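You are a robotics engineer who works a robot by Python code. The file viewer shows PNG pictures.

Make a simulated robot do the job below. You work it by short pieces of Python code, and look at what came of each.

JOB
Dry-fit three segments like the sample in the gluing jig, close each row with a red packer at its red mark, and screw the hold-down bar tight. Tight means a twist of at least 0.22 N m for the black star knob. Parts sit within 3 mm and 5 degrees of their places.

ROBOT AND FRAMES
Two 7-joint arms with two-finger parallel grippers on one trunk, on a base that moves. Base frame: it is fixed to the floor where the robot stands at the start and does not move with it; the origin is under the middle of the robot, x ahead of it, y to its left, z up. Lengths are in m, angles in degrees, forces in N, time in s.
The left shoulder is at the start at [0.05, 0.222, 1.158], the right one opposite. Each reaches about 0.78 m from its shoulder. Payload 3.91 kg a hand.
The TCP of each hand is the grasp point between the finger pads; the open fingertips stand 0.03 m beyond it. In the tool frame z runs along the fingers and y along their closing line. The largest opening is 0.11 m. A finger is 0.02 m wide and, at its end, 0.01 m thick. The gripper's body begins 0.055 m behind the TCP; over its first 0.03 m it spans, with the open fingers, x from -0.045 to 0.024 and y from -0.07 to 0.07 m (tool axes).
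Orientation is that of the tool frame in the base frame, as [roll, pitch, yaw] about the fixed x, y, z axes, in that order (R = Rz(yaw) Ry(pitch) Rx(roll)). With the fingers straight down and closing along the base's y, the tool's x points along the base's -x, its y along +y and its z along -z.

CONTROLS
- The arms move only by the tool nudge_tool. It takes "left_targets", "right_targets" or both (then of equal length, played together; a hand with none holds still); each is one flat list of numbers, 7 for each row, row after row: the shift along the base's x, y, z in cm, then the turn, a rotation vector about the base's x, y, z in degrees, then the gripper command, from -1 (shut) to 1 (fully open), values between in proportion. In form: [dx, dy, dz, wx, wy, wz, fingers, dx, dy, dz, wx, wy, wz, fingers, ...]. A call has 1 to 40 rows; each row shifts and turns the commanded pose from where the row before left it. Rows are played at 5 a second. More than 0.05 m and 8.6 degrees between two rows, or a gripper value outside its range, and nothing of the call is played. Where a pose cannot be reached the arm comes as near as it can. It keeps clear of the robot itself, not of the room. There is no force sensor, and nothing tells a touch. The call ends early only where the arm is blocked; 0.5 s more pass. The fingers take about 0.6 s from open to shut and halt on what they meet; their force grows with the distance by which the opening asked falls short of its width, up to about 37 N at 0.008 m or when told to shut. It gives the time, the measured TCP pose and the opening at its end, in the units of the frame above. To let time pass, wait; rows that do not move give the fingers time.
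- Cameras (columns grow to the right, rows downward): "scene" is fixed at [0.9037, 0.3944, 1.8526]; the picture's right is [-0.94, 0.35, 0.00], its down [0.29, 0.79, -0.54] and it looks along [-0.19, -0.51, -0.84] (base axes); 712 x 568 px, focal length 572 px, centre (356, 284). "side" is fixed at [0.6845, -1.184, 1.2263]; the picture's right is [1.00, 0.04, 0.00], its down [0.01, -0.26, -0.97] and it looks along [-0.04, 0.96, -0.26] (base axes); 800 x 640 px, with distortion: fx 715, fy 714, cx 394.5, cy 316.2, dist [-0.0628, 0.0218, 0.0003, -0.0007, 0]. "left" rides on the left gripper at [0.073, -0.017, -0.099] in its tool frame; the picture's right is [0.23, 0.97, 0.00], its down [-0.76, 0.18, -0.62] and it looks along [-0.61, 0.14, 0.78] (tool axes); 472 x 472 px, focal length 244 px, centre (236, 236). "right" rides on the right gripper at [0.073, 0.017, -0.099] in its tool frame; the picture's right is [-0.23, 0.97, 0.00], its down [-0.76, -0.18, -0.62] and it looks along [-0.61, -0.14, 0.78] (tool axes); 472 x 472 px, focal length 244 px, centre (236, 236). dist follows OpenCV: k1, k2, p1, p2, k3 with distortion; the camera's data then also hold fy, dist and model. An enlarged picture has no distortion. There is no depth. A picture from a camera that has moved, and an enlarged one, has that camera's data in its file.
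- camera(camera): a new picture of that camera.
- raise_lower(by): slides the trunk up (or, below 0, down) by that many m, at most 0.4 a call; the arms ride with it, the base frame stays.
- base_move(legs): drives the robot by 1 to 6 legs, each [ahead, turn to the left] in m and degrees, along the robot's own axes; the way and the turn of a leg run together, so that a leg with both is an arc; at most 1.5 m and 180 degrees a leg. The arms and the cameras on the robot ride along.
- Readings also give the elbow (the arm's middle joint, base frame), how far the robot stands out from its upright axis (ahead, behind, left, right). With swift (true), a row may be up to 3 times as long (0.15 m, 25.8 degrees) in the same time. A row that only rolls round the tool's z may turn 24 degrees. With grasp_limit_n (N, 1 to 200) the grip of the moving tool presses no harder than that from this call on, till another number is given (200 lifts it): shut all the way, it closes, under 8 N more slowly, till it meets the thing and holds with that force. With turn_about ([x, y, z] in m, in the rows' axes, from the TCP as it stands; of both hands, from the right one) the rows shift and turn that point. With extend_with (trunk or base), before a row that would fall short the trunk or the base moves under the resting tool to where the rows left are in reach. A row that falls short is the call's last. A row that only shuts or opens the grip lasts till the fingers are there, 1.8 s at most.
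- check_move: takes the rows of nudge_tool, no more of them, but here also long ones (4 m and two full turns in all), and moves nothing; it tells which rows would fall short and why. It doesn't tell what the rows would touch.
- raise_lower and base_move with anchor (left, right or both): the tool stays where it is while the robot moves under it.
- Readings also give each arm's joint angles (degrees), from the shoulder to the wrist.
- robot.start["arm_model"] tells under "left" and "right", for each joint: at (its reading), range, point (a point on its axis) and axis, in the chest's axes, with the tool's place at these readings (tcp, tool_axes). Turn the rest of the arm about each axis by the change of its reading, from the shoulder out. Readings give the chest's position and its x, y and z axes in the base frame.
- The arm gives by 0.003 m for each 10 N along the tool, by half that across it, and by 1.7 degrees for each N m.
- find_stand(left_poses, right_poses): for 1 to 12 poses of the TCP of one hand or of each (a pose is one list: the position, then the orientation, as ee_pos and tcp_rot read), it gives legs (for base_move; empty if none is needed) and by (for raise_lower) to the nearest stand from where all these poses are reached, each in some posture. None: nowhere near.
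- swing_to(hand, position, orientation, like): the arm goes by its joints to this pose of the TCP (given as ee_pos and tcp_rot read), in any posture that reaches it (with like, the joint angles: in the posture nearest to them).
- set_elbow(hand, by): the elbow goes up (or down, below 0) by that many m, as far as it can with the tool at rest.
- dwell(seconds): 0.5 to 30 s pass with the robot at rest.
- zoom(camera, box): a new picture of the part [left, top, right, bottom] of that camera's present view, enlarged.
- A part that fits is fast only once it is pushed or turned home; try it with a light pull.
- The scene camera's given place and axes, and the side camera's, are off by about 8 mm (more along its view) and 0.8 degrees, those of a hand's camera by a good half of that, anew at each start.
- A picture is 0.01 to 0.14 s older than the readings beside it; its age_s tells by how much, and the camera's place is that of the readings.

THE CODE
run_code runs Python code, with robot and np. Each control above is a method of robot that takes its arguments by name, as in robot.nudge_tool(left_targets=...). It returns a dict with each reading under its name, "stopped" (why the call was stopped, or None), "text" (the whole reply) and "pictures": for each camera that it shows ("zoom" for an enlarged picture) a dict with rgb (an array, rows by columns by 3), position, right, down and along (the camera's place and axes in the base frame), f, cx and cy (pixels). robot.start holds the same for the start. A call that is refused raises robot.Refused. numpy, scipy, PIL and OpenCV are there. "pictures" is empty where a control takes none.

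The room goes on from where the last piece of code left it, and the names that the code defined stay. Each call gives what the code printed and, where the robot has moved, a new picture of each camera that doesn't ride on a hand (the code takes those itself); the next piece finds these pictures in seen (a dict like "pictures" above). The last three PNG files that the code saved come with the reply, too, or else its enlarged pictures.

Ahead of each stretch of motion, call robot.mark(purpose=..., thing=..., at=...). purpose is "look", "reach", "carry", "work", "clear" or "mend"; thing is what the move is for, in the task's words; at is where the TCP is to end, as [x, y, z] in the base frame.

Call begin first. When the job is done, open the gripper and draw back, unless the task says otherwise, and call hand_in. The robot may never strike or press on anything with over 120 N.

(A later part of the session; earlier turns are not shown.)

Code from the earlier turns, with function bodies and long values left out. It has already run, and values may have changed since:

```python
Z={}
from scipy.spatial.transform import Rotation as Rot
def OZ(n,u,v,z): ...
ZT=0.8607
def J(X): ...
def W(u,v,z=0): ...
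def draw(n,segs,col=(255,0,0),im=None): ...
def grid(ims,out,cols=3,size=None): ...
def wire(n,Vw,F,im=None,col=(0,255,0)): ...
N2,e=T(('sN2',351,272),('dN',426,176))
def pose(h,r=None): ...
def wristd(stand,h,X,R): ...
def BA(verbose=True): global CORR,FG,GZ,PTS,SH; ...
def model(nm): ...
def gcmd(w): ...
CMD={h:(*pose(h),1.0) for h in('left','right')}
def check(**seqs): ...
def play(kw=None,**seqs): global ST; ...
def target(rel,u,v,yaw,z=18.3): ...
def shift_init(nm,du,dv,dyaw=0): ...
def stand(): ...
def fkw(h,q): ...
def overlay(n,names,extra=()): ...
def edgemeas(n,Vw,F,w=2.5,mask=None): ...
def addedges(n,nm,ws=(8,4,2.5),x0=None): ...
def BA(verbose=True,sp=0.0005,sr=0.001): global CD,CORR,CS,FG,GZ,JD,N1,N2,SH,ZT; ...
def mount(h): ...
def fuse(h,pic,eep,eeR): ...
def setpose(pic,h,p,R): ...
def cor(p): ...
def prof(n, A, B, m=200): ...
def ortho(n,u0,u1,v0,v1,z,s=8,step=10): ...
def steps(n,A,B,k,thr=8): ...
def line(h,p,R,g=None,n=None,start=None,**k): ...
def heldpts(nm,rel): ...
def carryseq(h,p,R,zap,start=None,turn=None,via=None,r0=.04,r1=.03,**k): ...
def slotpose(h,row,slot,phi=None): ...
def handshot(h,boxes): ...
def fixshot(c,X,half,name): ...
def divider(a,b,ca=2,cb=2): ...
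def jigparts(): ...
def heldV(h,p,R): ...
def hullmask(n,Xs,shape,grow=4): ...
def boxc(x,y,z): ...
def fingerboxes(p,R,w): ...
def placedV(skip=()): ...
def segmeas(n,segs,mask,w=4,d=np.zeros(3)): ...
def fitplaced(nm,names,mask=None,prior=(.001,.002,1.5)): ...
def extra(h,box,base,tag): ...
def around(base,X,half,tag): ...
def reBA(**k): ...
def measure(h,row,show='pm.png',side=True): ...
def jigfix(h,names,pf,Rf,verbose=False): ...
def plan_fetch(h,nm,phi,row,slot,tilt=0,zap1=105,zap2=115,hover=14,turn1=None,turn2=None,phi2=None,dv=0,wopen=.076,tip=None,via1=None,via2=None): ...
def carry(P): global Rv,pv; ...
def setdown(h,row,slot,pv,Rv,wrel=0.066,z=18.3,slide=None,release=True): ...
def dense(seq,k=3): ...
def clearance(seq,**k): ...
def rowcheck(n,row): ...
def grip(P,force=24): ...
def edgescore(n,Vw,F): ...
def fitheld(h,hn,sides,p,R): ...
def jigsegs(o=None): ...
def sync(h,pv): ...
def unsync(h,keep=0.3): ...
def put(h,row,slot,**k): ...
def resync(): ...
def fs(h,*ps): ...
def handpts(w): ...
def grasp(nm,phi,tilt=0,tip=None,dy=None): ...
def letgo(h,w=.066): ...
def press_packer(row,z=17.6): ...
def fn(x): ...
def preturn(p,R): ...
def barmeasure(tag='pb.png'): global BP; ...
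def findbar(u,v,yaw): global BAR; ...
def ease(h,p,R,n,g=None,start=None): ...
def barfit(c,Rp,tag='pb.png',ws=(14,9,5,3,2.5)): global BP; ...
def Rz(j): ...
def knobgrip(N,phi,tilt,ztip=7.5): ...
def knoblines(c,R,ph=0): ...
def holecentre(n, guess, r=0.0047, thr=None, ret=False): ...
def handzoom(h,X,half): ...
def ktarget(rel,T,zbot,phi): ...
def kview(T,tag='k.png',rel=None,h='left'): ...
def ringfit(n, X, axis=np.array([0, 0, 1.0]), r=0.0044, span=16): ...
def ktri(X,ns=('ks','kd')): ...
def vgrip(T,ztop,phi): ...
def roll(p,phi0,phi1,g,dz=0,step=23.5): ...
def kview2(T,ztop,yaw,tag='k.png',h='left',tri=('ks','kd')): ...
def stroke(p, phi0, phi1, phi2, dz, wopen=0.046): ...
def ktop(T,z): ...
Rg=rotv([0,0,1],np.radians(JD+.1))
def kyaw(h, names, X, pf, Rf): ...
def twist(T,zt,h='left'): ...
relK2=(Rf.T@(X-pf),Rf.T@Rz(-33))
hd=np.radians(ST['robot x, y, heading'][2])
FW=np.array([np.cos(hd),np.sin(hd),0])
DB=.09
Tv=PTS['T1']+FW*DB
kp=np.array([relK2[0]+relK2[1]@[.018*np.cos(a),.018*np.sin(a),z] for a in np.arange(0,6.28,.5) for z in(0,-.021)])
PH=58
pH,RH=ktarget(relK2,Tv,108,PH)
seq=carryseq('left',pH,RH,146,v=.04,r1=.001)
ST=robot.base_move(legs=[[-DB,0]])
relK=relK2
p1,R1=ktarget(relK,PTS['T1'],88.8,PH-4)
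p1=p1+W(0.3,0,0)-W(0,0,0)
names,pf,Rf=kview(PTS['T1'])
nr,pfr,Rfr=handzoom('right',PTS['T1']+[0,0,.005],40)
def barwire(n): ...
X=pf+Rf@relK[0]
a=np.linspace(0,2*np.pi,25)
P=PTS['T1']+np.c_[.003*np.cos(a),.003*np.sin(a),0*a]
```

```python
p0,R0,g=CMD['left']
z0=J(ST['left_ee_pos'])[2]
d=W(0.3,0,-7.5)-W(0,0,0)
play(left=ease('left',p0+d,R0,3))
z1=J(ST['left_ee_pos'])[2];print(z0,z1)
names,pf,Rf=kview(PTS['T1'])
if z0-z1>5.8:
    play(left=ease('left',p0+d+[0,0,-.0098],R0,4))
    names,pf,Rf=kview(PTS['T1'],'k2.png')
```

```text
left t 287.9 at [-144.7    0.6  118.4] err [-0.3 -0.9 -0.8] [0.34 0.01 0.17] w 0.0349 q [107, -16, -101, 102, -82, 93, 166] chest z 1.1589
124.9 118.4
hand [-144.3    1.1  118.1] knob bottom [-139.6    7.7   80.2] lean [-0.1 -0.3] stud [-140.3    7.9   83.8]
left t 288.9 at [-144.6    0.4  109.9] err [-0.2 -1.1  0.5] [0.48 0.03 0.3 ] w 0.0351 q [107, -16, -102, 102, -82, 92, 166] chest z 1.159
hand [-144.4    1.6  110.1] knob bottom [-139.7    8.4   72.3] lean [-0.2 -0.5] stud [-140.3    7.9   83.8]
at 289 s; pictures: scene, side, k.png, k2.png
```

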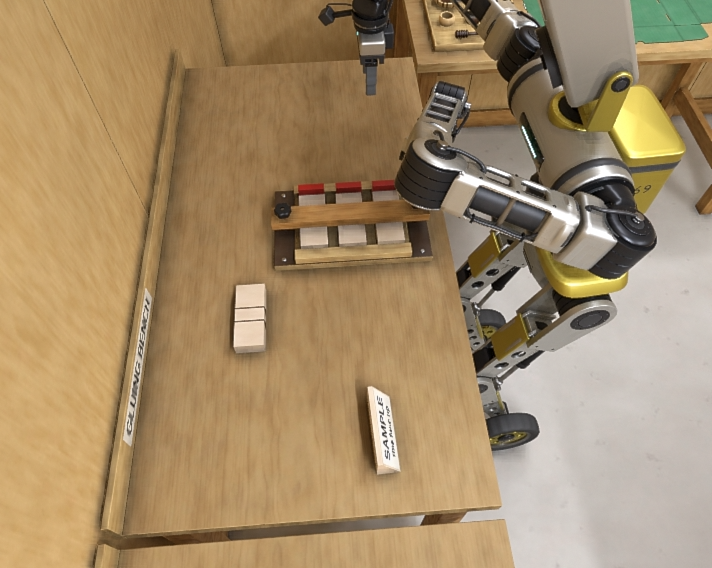

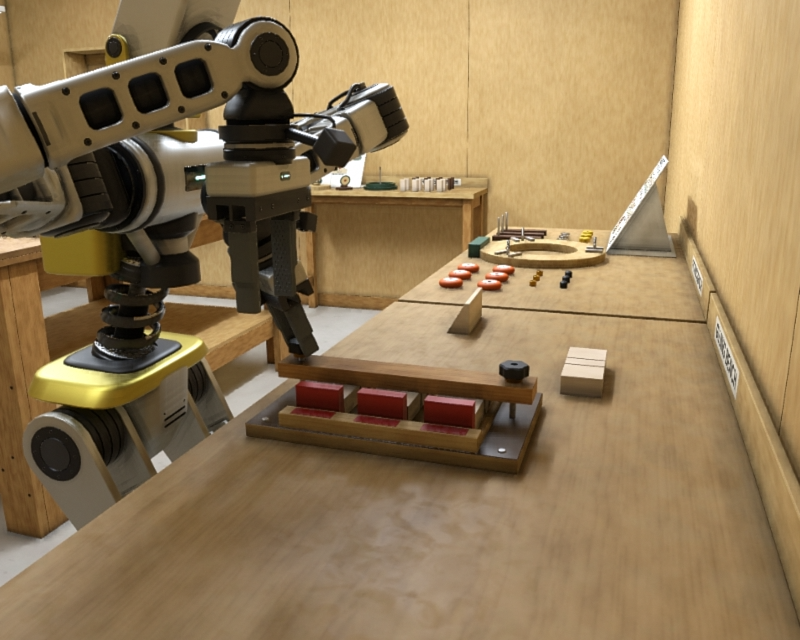

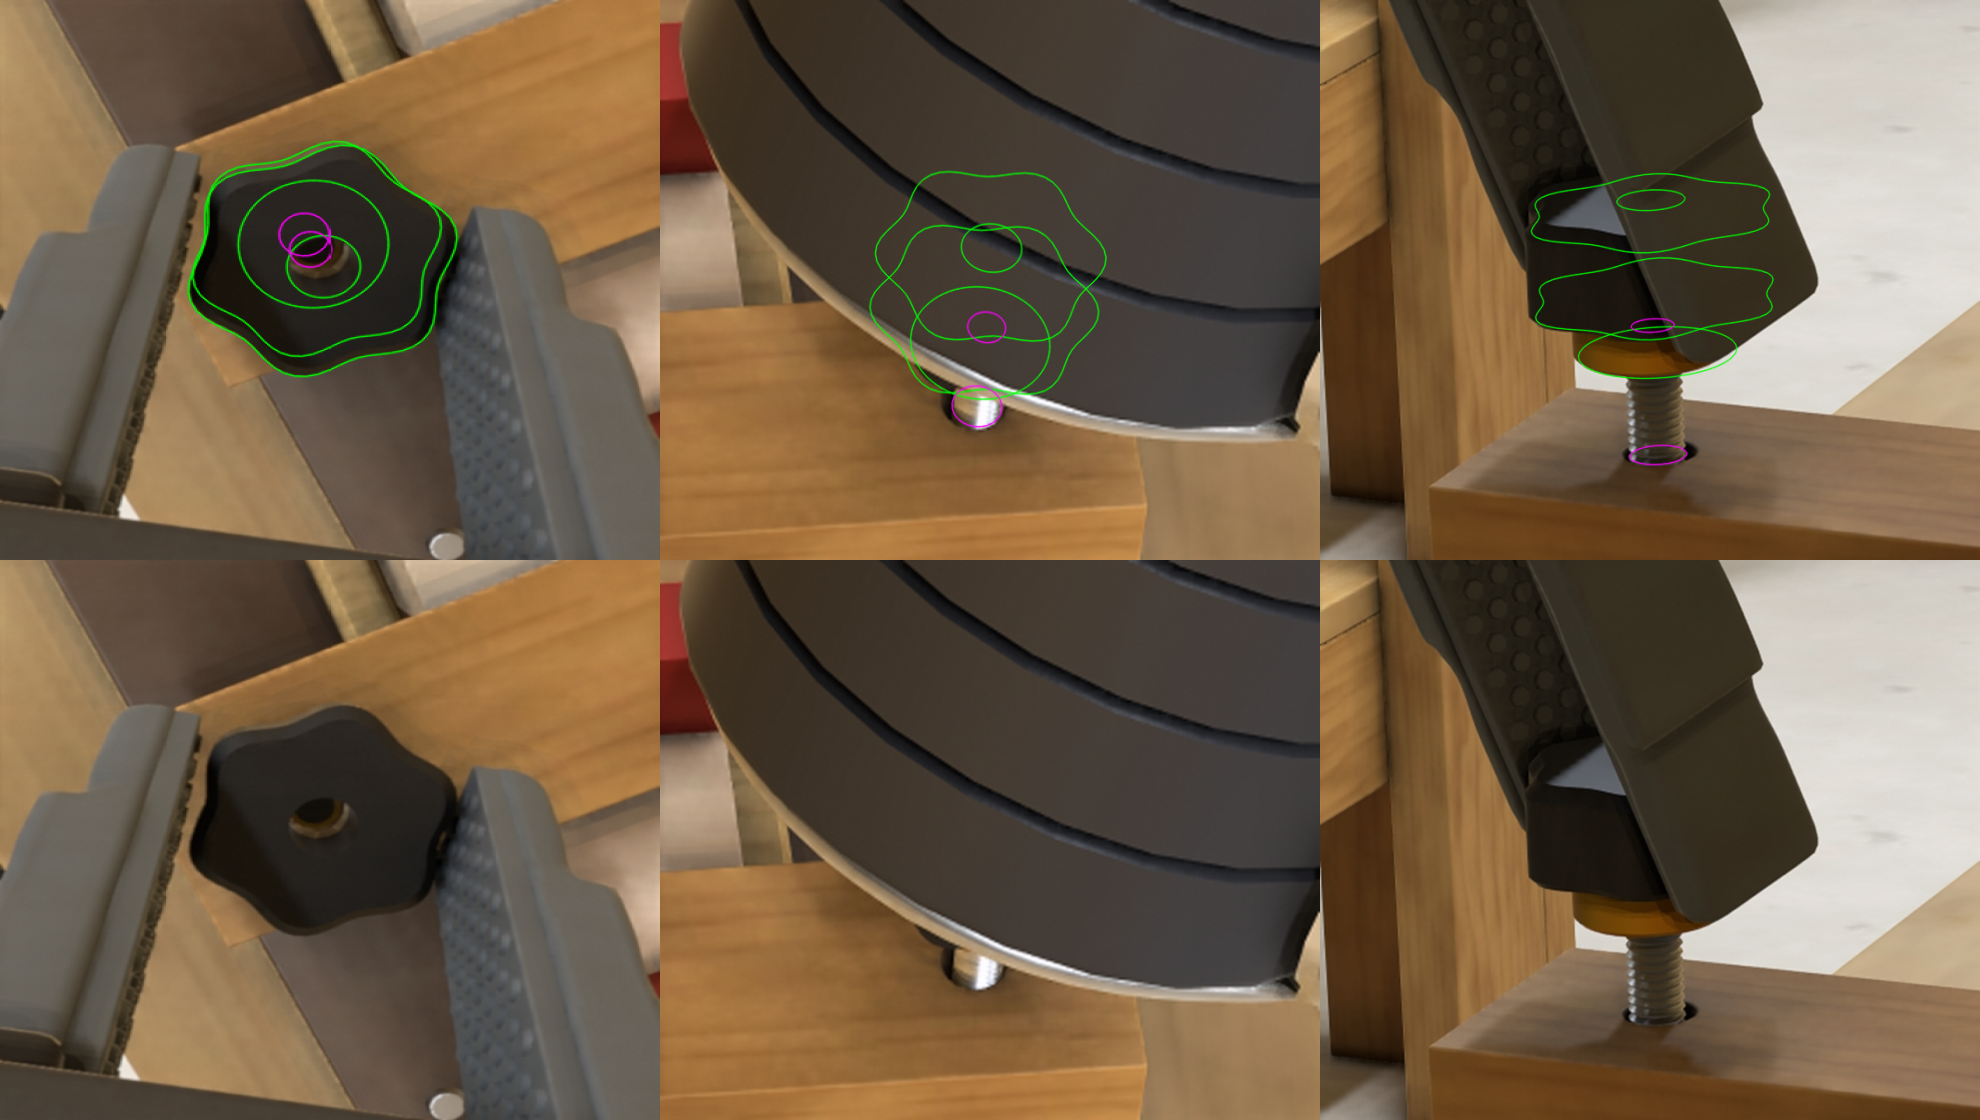

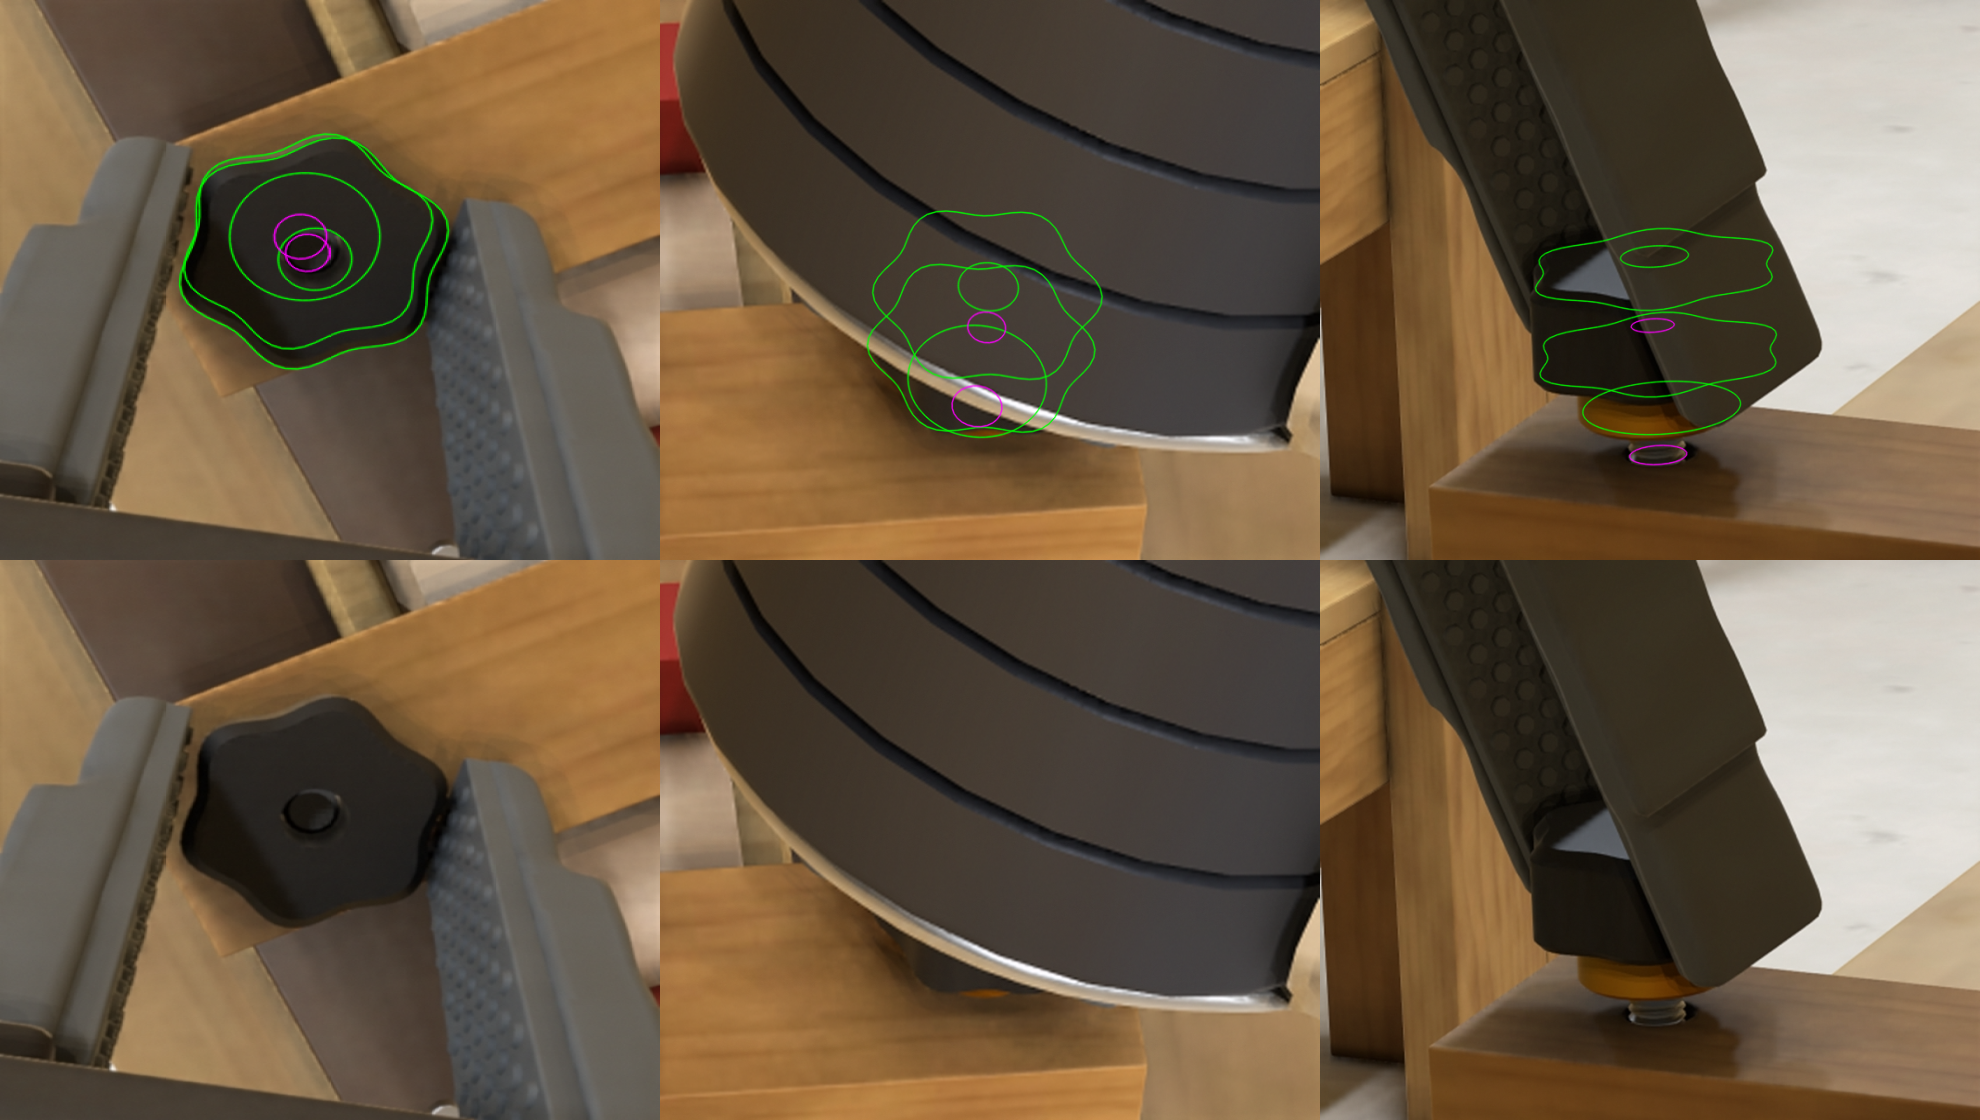

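```python
p,R=vgrip(PTS['T1'],92.3,54);g47=gcmd(.047)
p=p+W(0,0.3,0.3)-W(0,0,0)
p0,R0,g=CMD['left']
seq=[(p0+[0,0,.0007],R0,g47)]+ease('left',p,R,4,g47)
print(check(left=seq+roll(p,54,-246,-1)))
robot.mark(purpose='reach',thing='second black star knob',at=p.tolist())
play(left=seq)
names,pf,Rf=kview2(PTS['T1'],92.3,54,tri=None)
print(ktop(PTS['T1'],92.3))
```

```text
every row is in reach
left t 290.6 at [-141.     8.1  106.3] err [-0.7 -0.1 -0.8] [-0.02  0.14 -0.09] w 0.0471 q [99, 0, -97, 109, -83, 80, 159] chest z 1.1589
hand [-140.9    8.7  106.5] cmd [-140.3    8.2  107.1]
(92.36033461334007, 4.3)
at 291 s; pictures: scene, side, k.png
```

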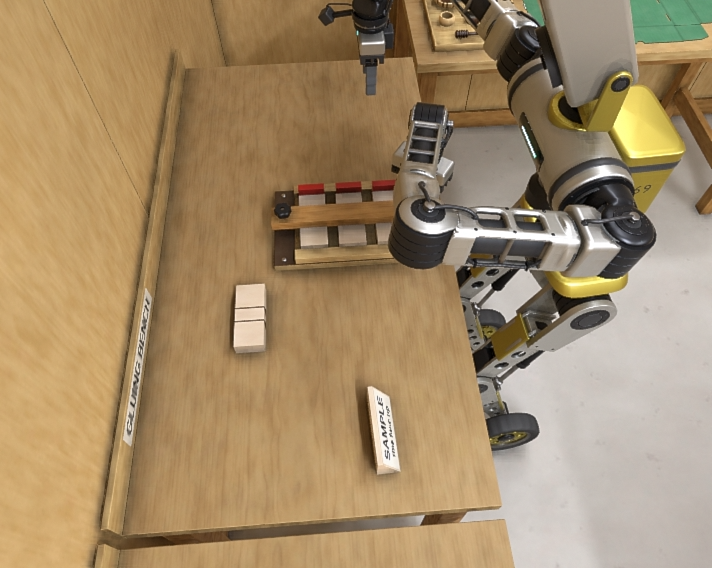

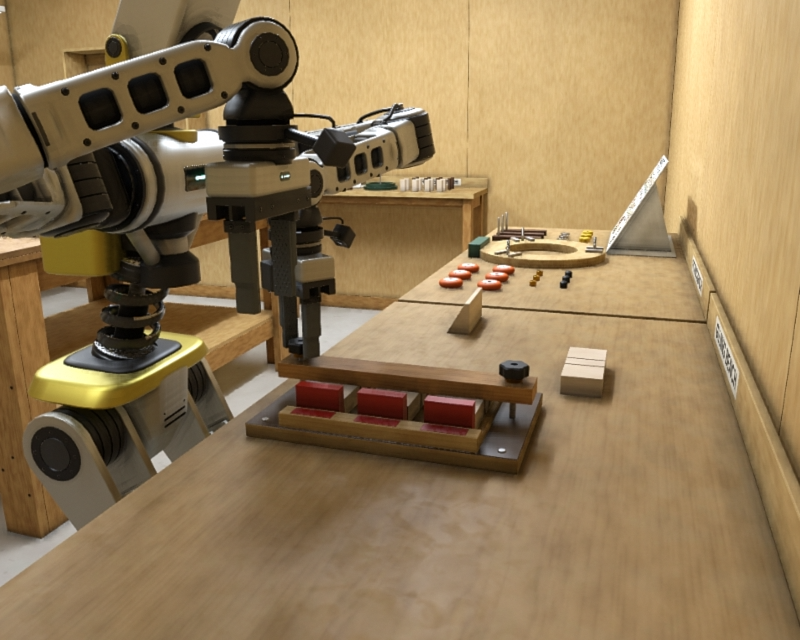

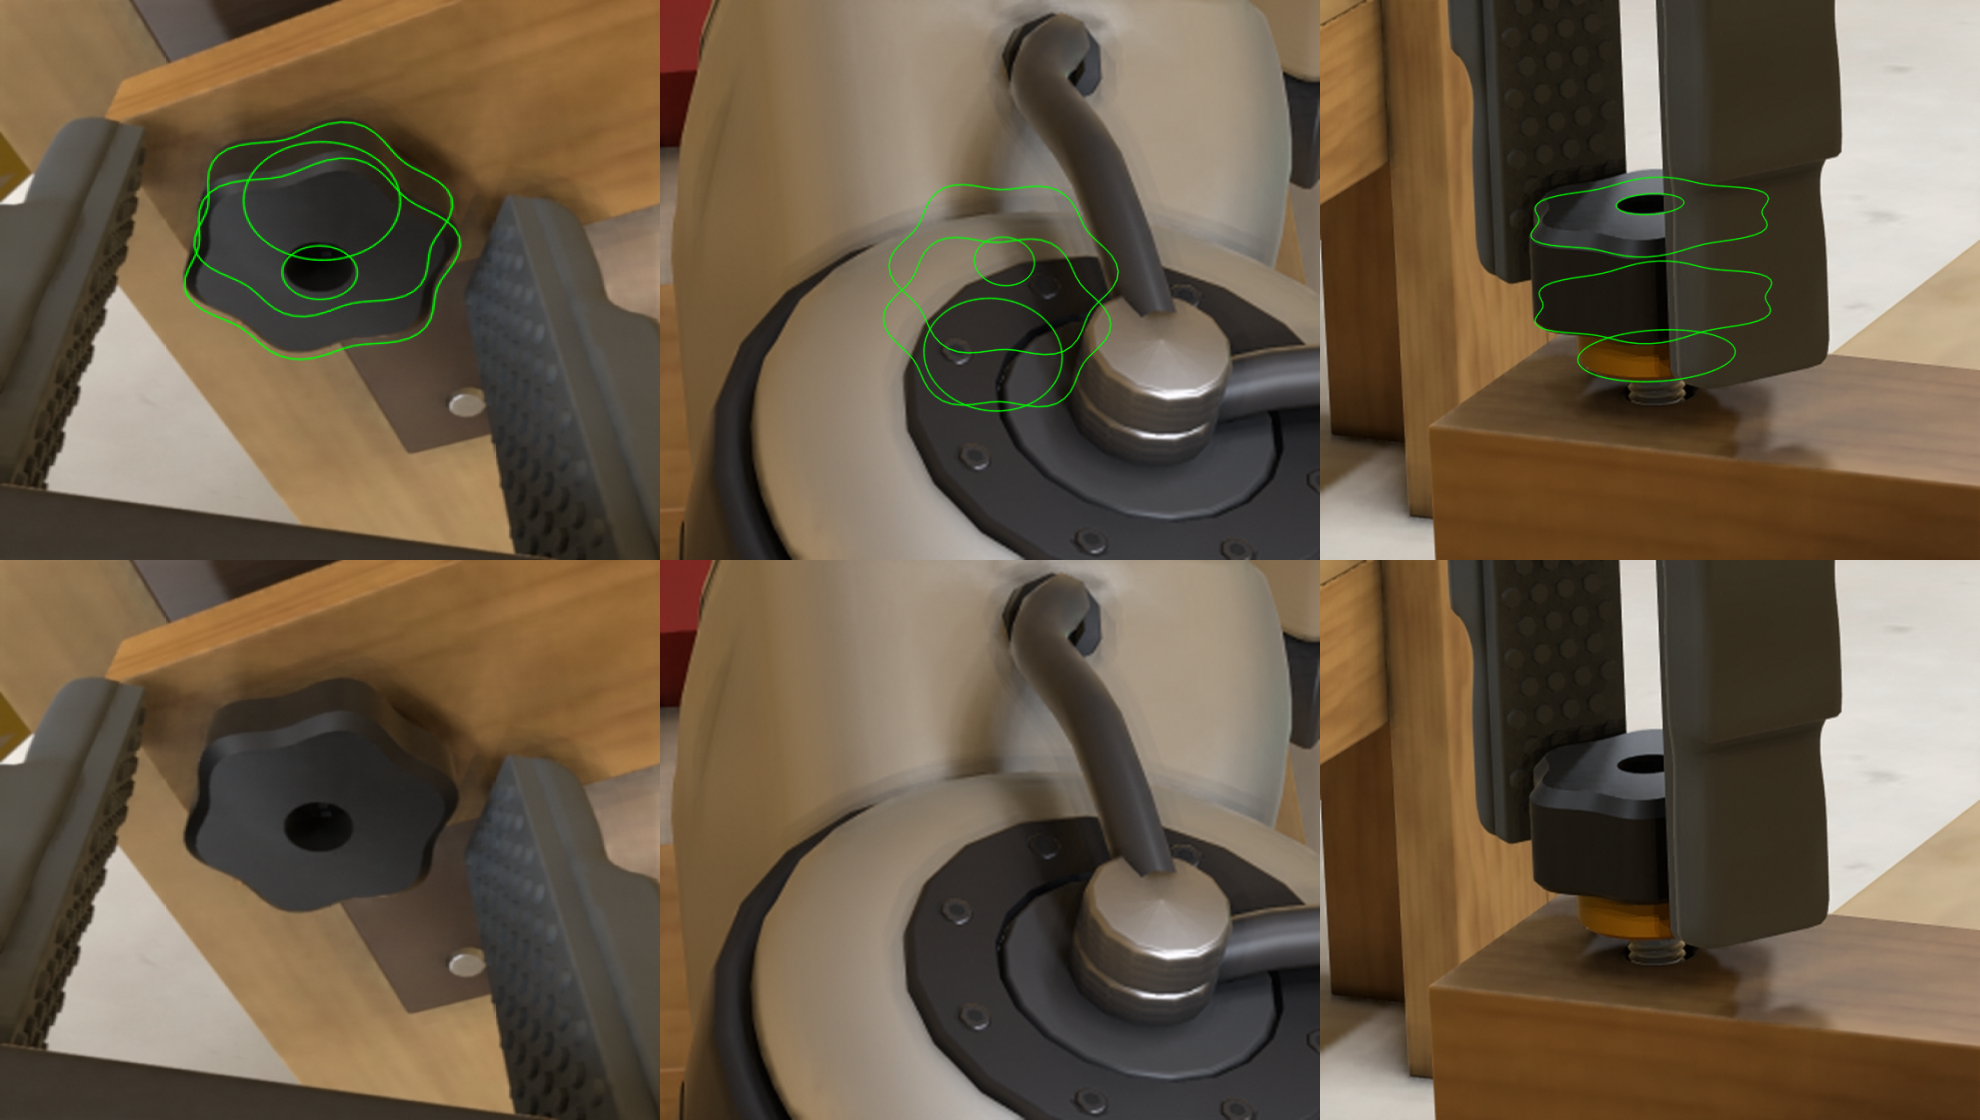

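```python
p0,R0,g=CMD['left']
p=p0+W(0.3,0,0)-W(0,0,0);pxy=p[:2].copy()
robot.mark(purpose='work',thing='second black star knob',at=(p-[0,0,.0045]).tolist())
play(left=[(p,R0,-1)]+roll(p,54,-266,-1,-1.5))
zt,s_=ktop(PTS['T1'],91.25);print('knob top',zt,s_)
last=-266;TOT=320
if 90.7<zt<91.8:
    for end in(-266,-266,-246):
        zexp=92.35-TOT*1.25/360
        p=np.r_[pxy,ZT+(zexp+14.6)/1000]
        play(left=stroke(p,last,54,end,-1.1));last=end;TOT+=54-end
        zt,s_=ktop(PTS['T1'],92.35-TOT*1.25/360);print(TOT,'knob top',zt,s_)
names,pf,Rf=kview2(PTS['T1'],zt,54,tri=None)
```

```text
left t 294.5 at [-140.8    8.8  107.4] err [-0.8  0.6  1.8] [-0.1  -0.01 -0.09] w 0.0349 q [92, 0, -92, 109, -89, 87, -161] chest z 1.1589
knob top 91.31036972191082 6.6
left t 302.0 at [-141.2    7.4  103.7] err [-1.2 -0.8 -1. ] [-0.09 -0.11 -0.29] w 0.0346 q [92, 0, -93, 110, -89, 87, -161] chest z 1.1568
640 knob top 90.2485911384321 6.6
left t 309.4 at [-140.7    7.3  102.3] err [-0.7 -0.8 -1.3] [-0.09 -0.21 -0.09] w 0.0342 q [92, 0, -93, 109, -89, 86, -160] chest z 1.1564
960 knob top 89.07711109790986 6.6
left t 316.9 at [-140.4    9.6  101.3] err [-0.4  1.4 -1.2] [-0.14 -0.17 -0.29] w 0.0347 q [92, 0, -94, 110, -90, 86, -141] chest z 1.1602
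1260 knob top 87.975 6.6
hand [-140.5    9.6  101. ] cmd [-140.     8.2  102.5]
at 317 s; pictures: scene, side, k.png
```

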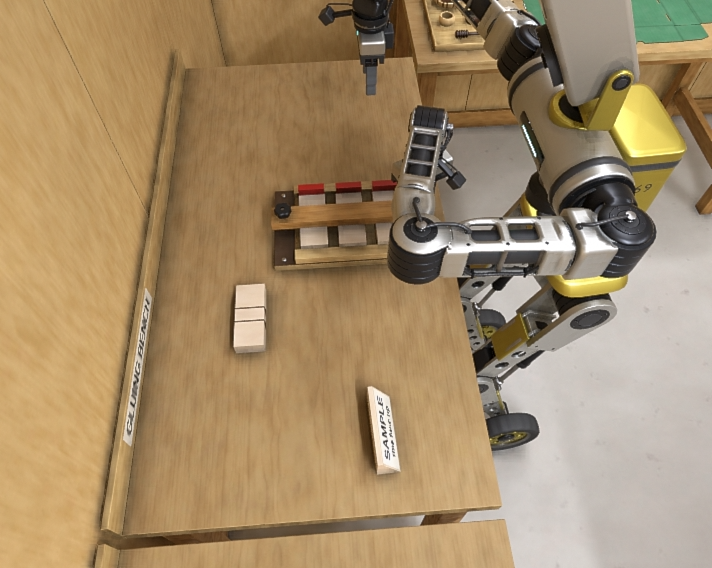

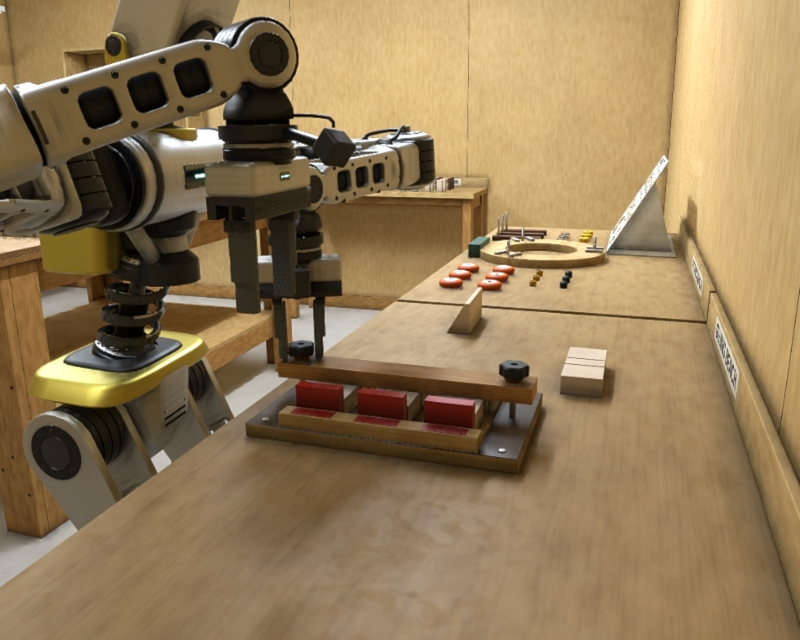

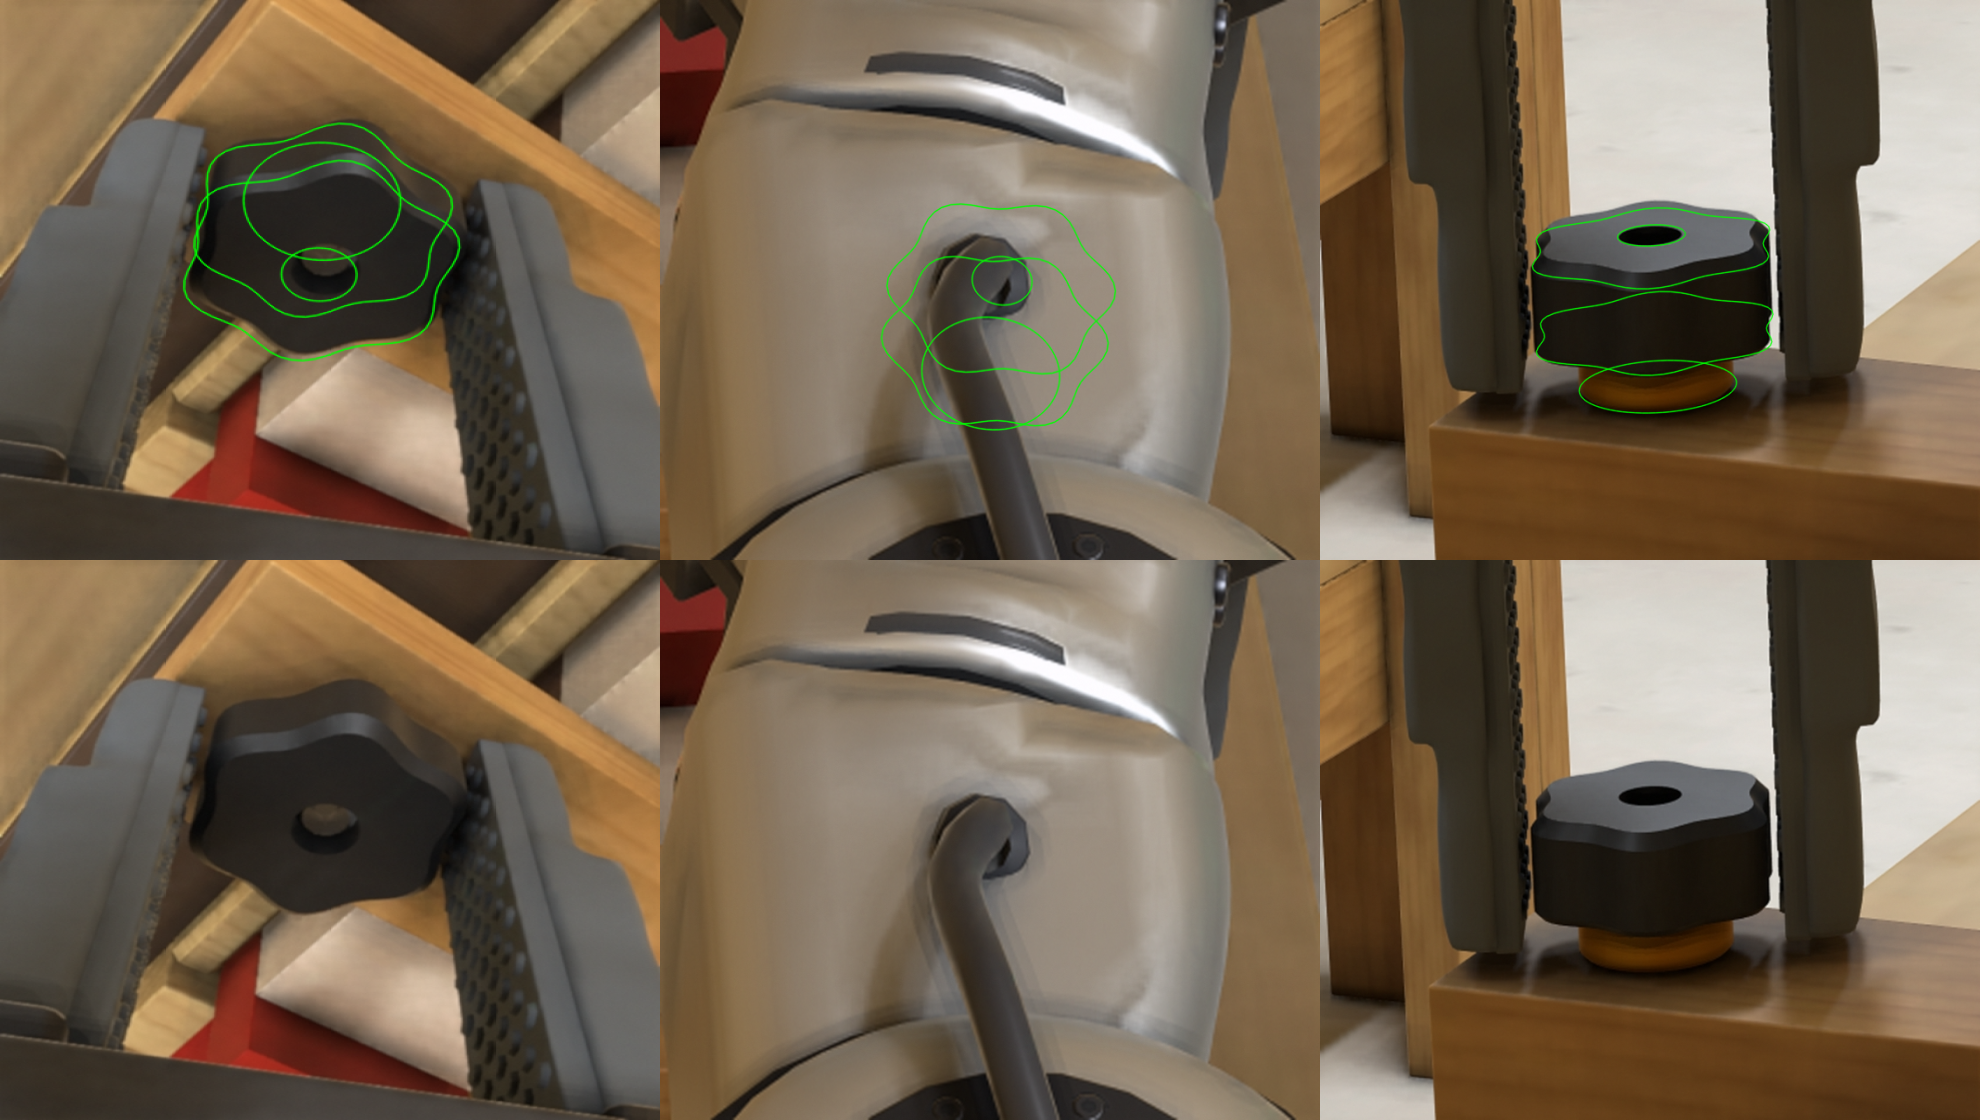

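```python
def lag(h):
    # yaw by which the hand stays behind its command (positive: held back in a clockwise turn)
    cam=robot.camera(camera=h)['pictures'][h];p,R=pose(h)
    pf,Rf,dp,dr=fuse(h,cam,p,R)
    return round(float(np.degrees(Rot.from_matrix(R@CMD[h][1].T).as_rotvec())[2]),2),round(float(np.degrees(Rot.from_matrix(Rf@CMD[h][1].T).as_rotvec())[2]),2)
p=np.r_[pxy,ZT+(88+15.2)/1000]
robot.mark(purpose='work',thing='second black star knob',at=(p-[0,0,.0007]).tolist())
play(left=stroke(p,-246,54,-126,-.6));TOT+=180
print(TOT,lag('left'));r,n0=twist(PTS['T1'],87.3);print(r)
barfit(W(1,8,46.2),Rg,ws=(5,3,2.5))
```

```text
left t 323.0 at [-140.3    8.3  100.8] err [-0.3  0.1 -1.8] [0.28 0.05 0.51] w 0.0347 q [94, 0, -94, 109, -88, 85, -20] chest z 1.156
1440 (0.51, 0.44)
[36.  -1.5  0.8  0.4]
fit 0.44 910 centre [ 0.8  7.8 46.1]
holes (underside) [array([141.1,   8. ,  46.1]), array([-139.4,    7.6,   46. ])] top [array([141.1,   8.1,  66.1]), array([-139.4,    7.7,   66. ])] studs [140.5   8.2  84.3] [-140.3    7.9   83.8] roll 0.14
at 323 s; pictures: scene, side, pb.png
```

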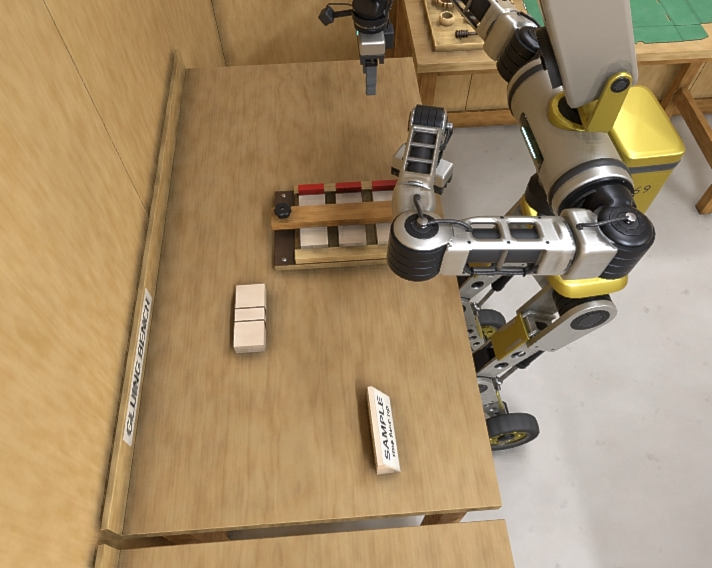

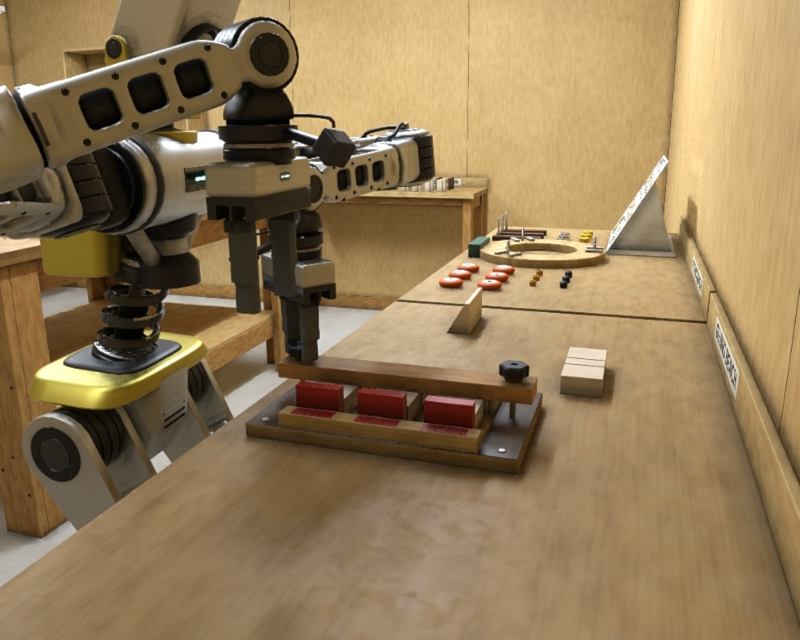

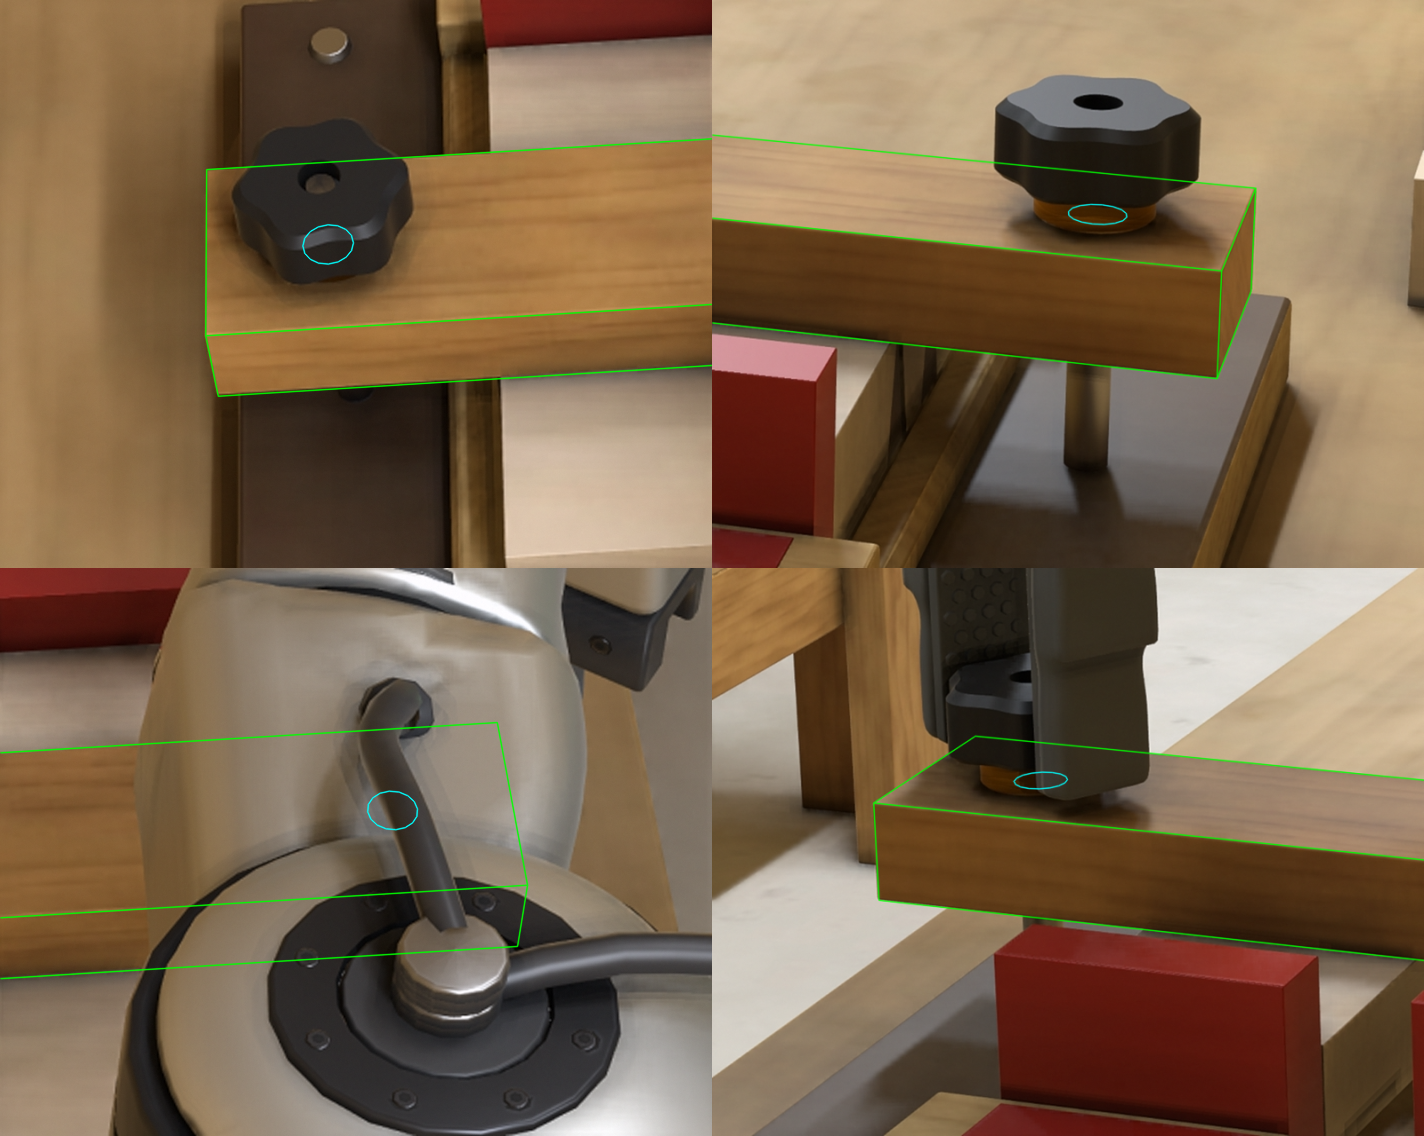

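```python
p=CMD['left'][0]
play(left=roll(p,-126,-141,-1,0.4,step=8));TOT+=15
print(TOT,lag('left'));r,n1=twist(PTS['T1'],87.2);print(r)
grid([Z[n0[1]]['rgb'],Z[n1[1]]['rgb']],'k.png',2,(800,800))
```

```text
left t 323.8 at [-140.1    8.5  100.7] err [-0.1  0.4 -2.3] [0.01 0.14 0.61] w 0.0349 q [93, 0, -94, 109, -88, 85, -35] chest z 1.156
1455 (0.61, 0.54)
[53.4  0.   0.   0. ]
at 324 s; pictures: scene, side, k.png
```

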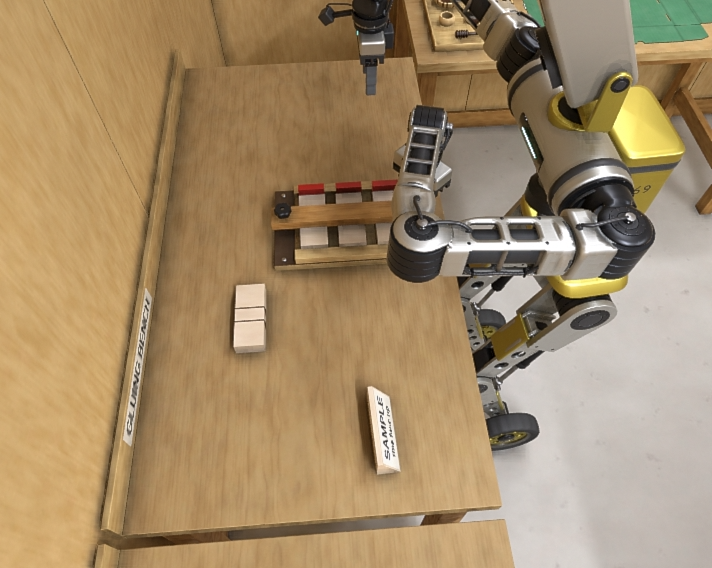

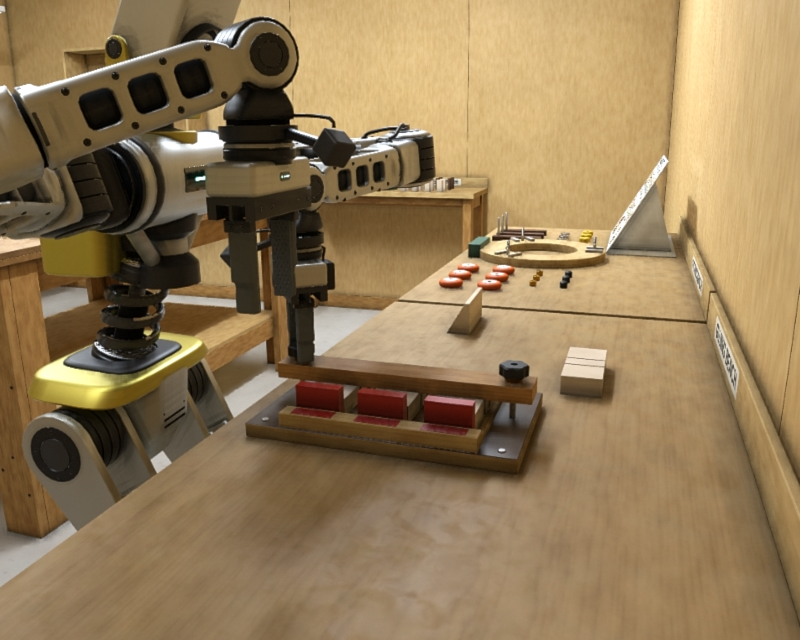

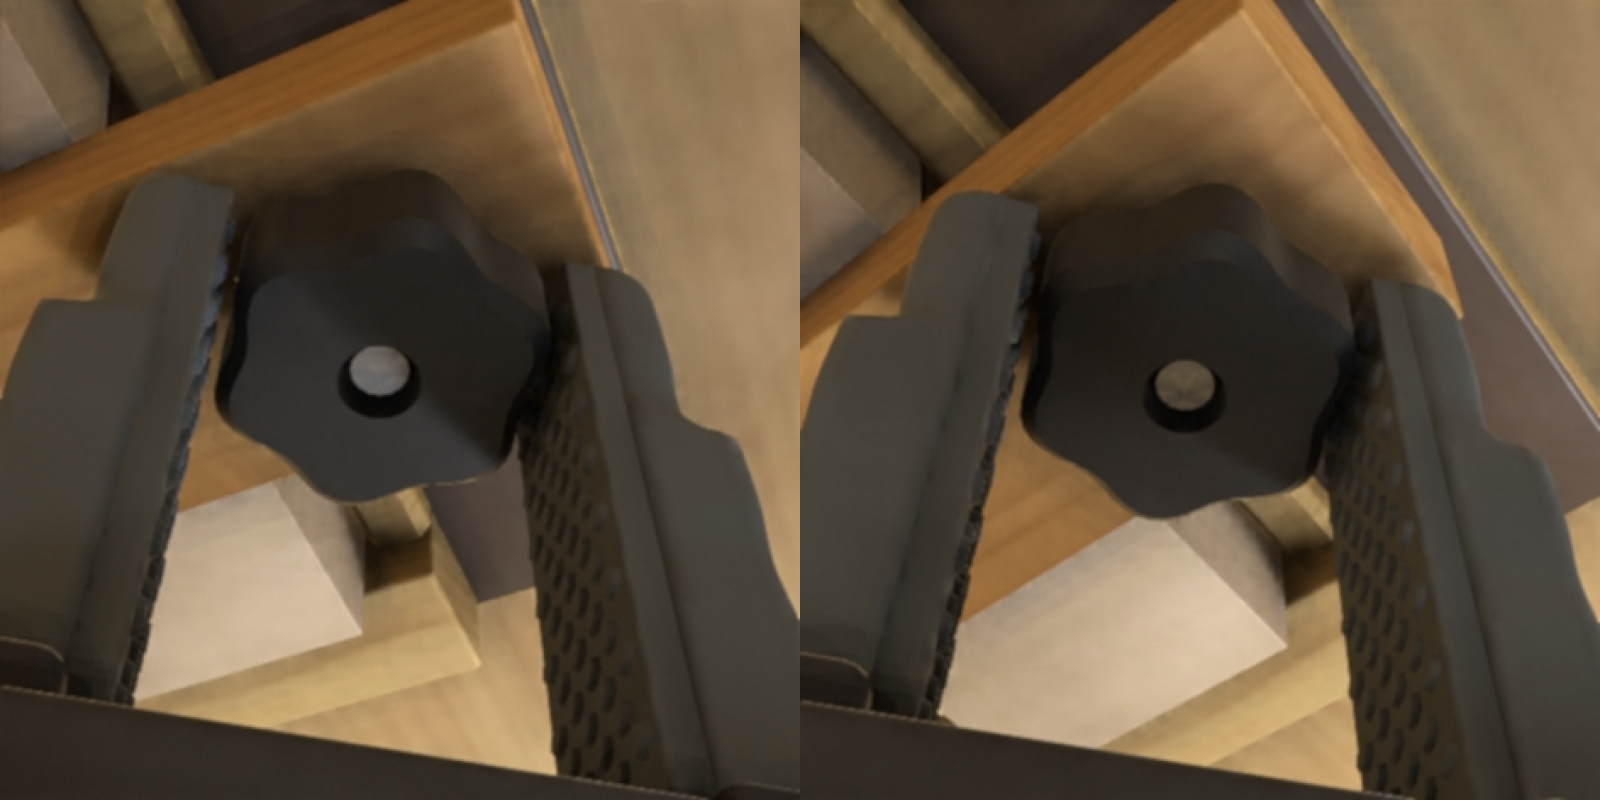

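```python
p,R,g=CMD['left']
play(kw=dict(grasp_limit_n=36),left=roll(p,-141,-156,-1,0.3,step=8));TOT+=15
print(TOT,lag('left'));r,n2=twist(PTS['T1'],87.2);print(r)
grid([Z[n1[1]]['rgb'],Z[n2[1]]['rgb']],'k.png',2,(800,800))
barfit(W(1,8,46.2),Rg,ws=(5,3,2.5))
```

```text
left t 324.5 at [-140.2    8.5  100.7] err [-0.2  0.3 -2.6] [-0.19 -0.31  0.51] w 0.0347 q [93, 0, -94, 110, -88, 85, -50] chest z 1.156
1470 (0.51, 0.54)
[65.8  6.5  0.4 -0.4]
fit 0.44 904 centre [ 0.8  7.8 46. ]
holes (underside) [array([141.1,   8.1,  46.1]), array([-139.4,    7.6,   45.9])] top [array([141.1,   8.1,  66.1]), array([-139.4,    7.6,   65.9])] studs [140.5   8.2  84.3] [-140.3    7.9   83.8] roll -0.03
at 324 s; pictures: scene, side, k.png, pb.png
```

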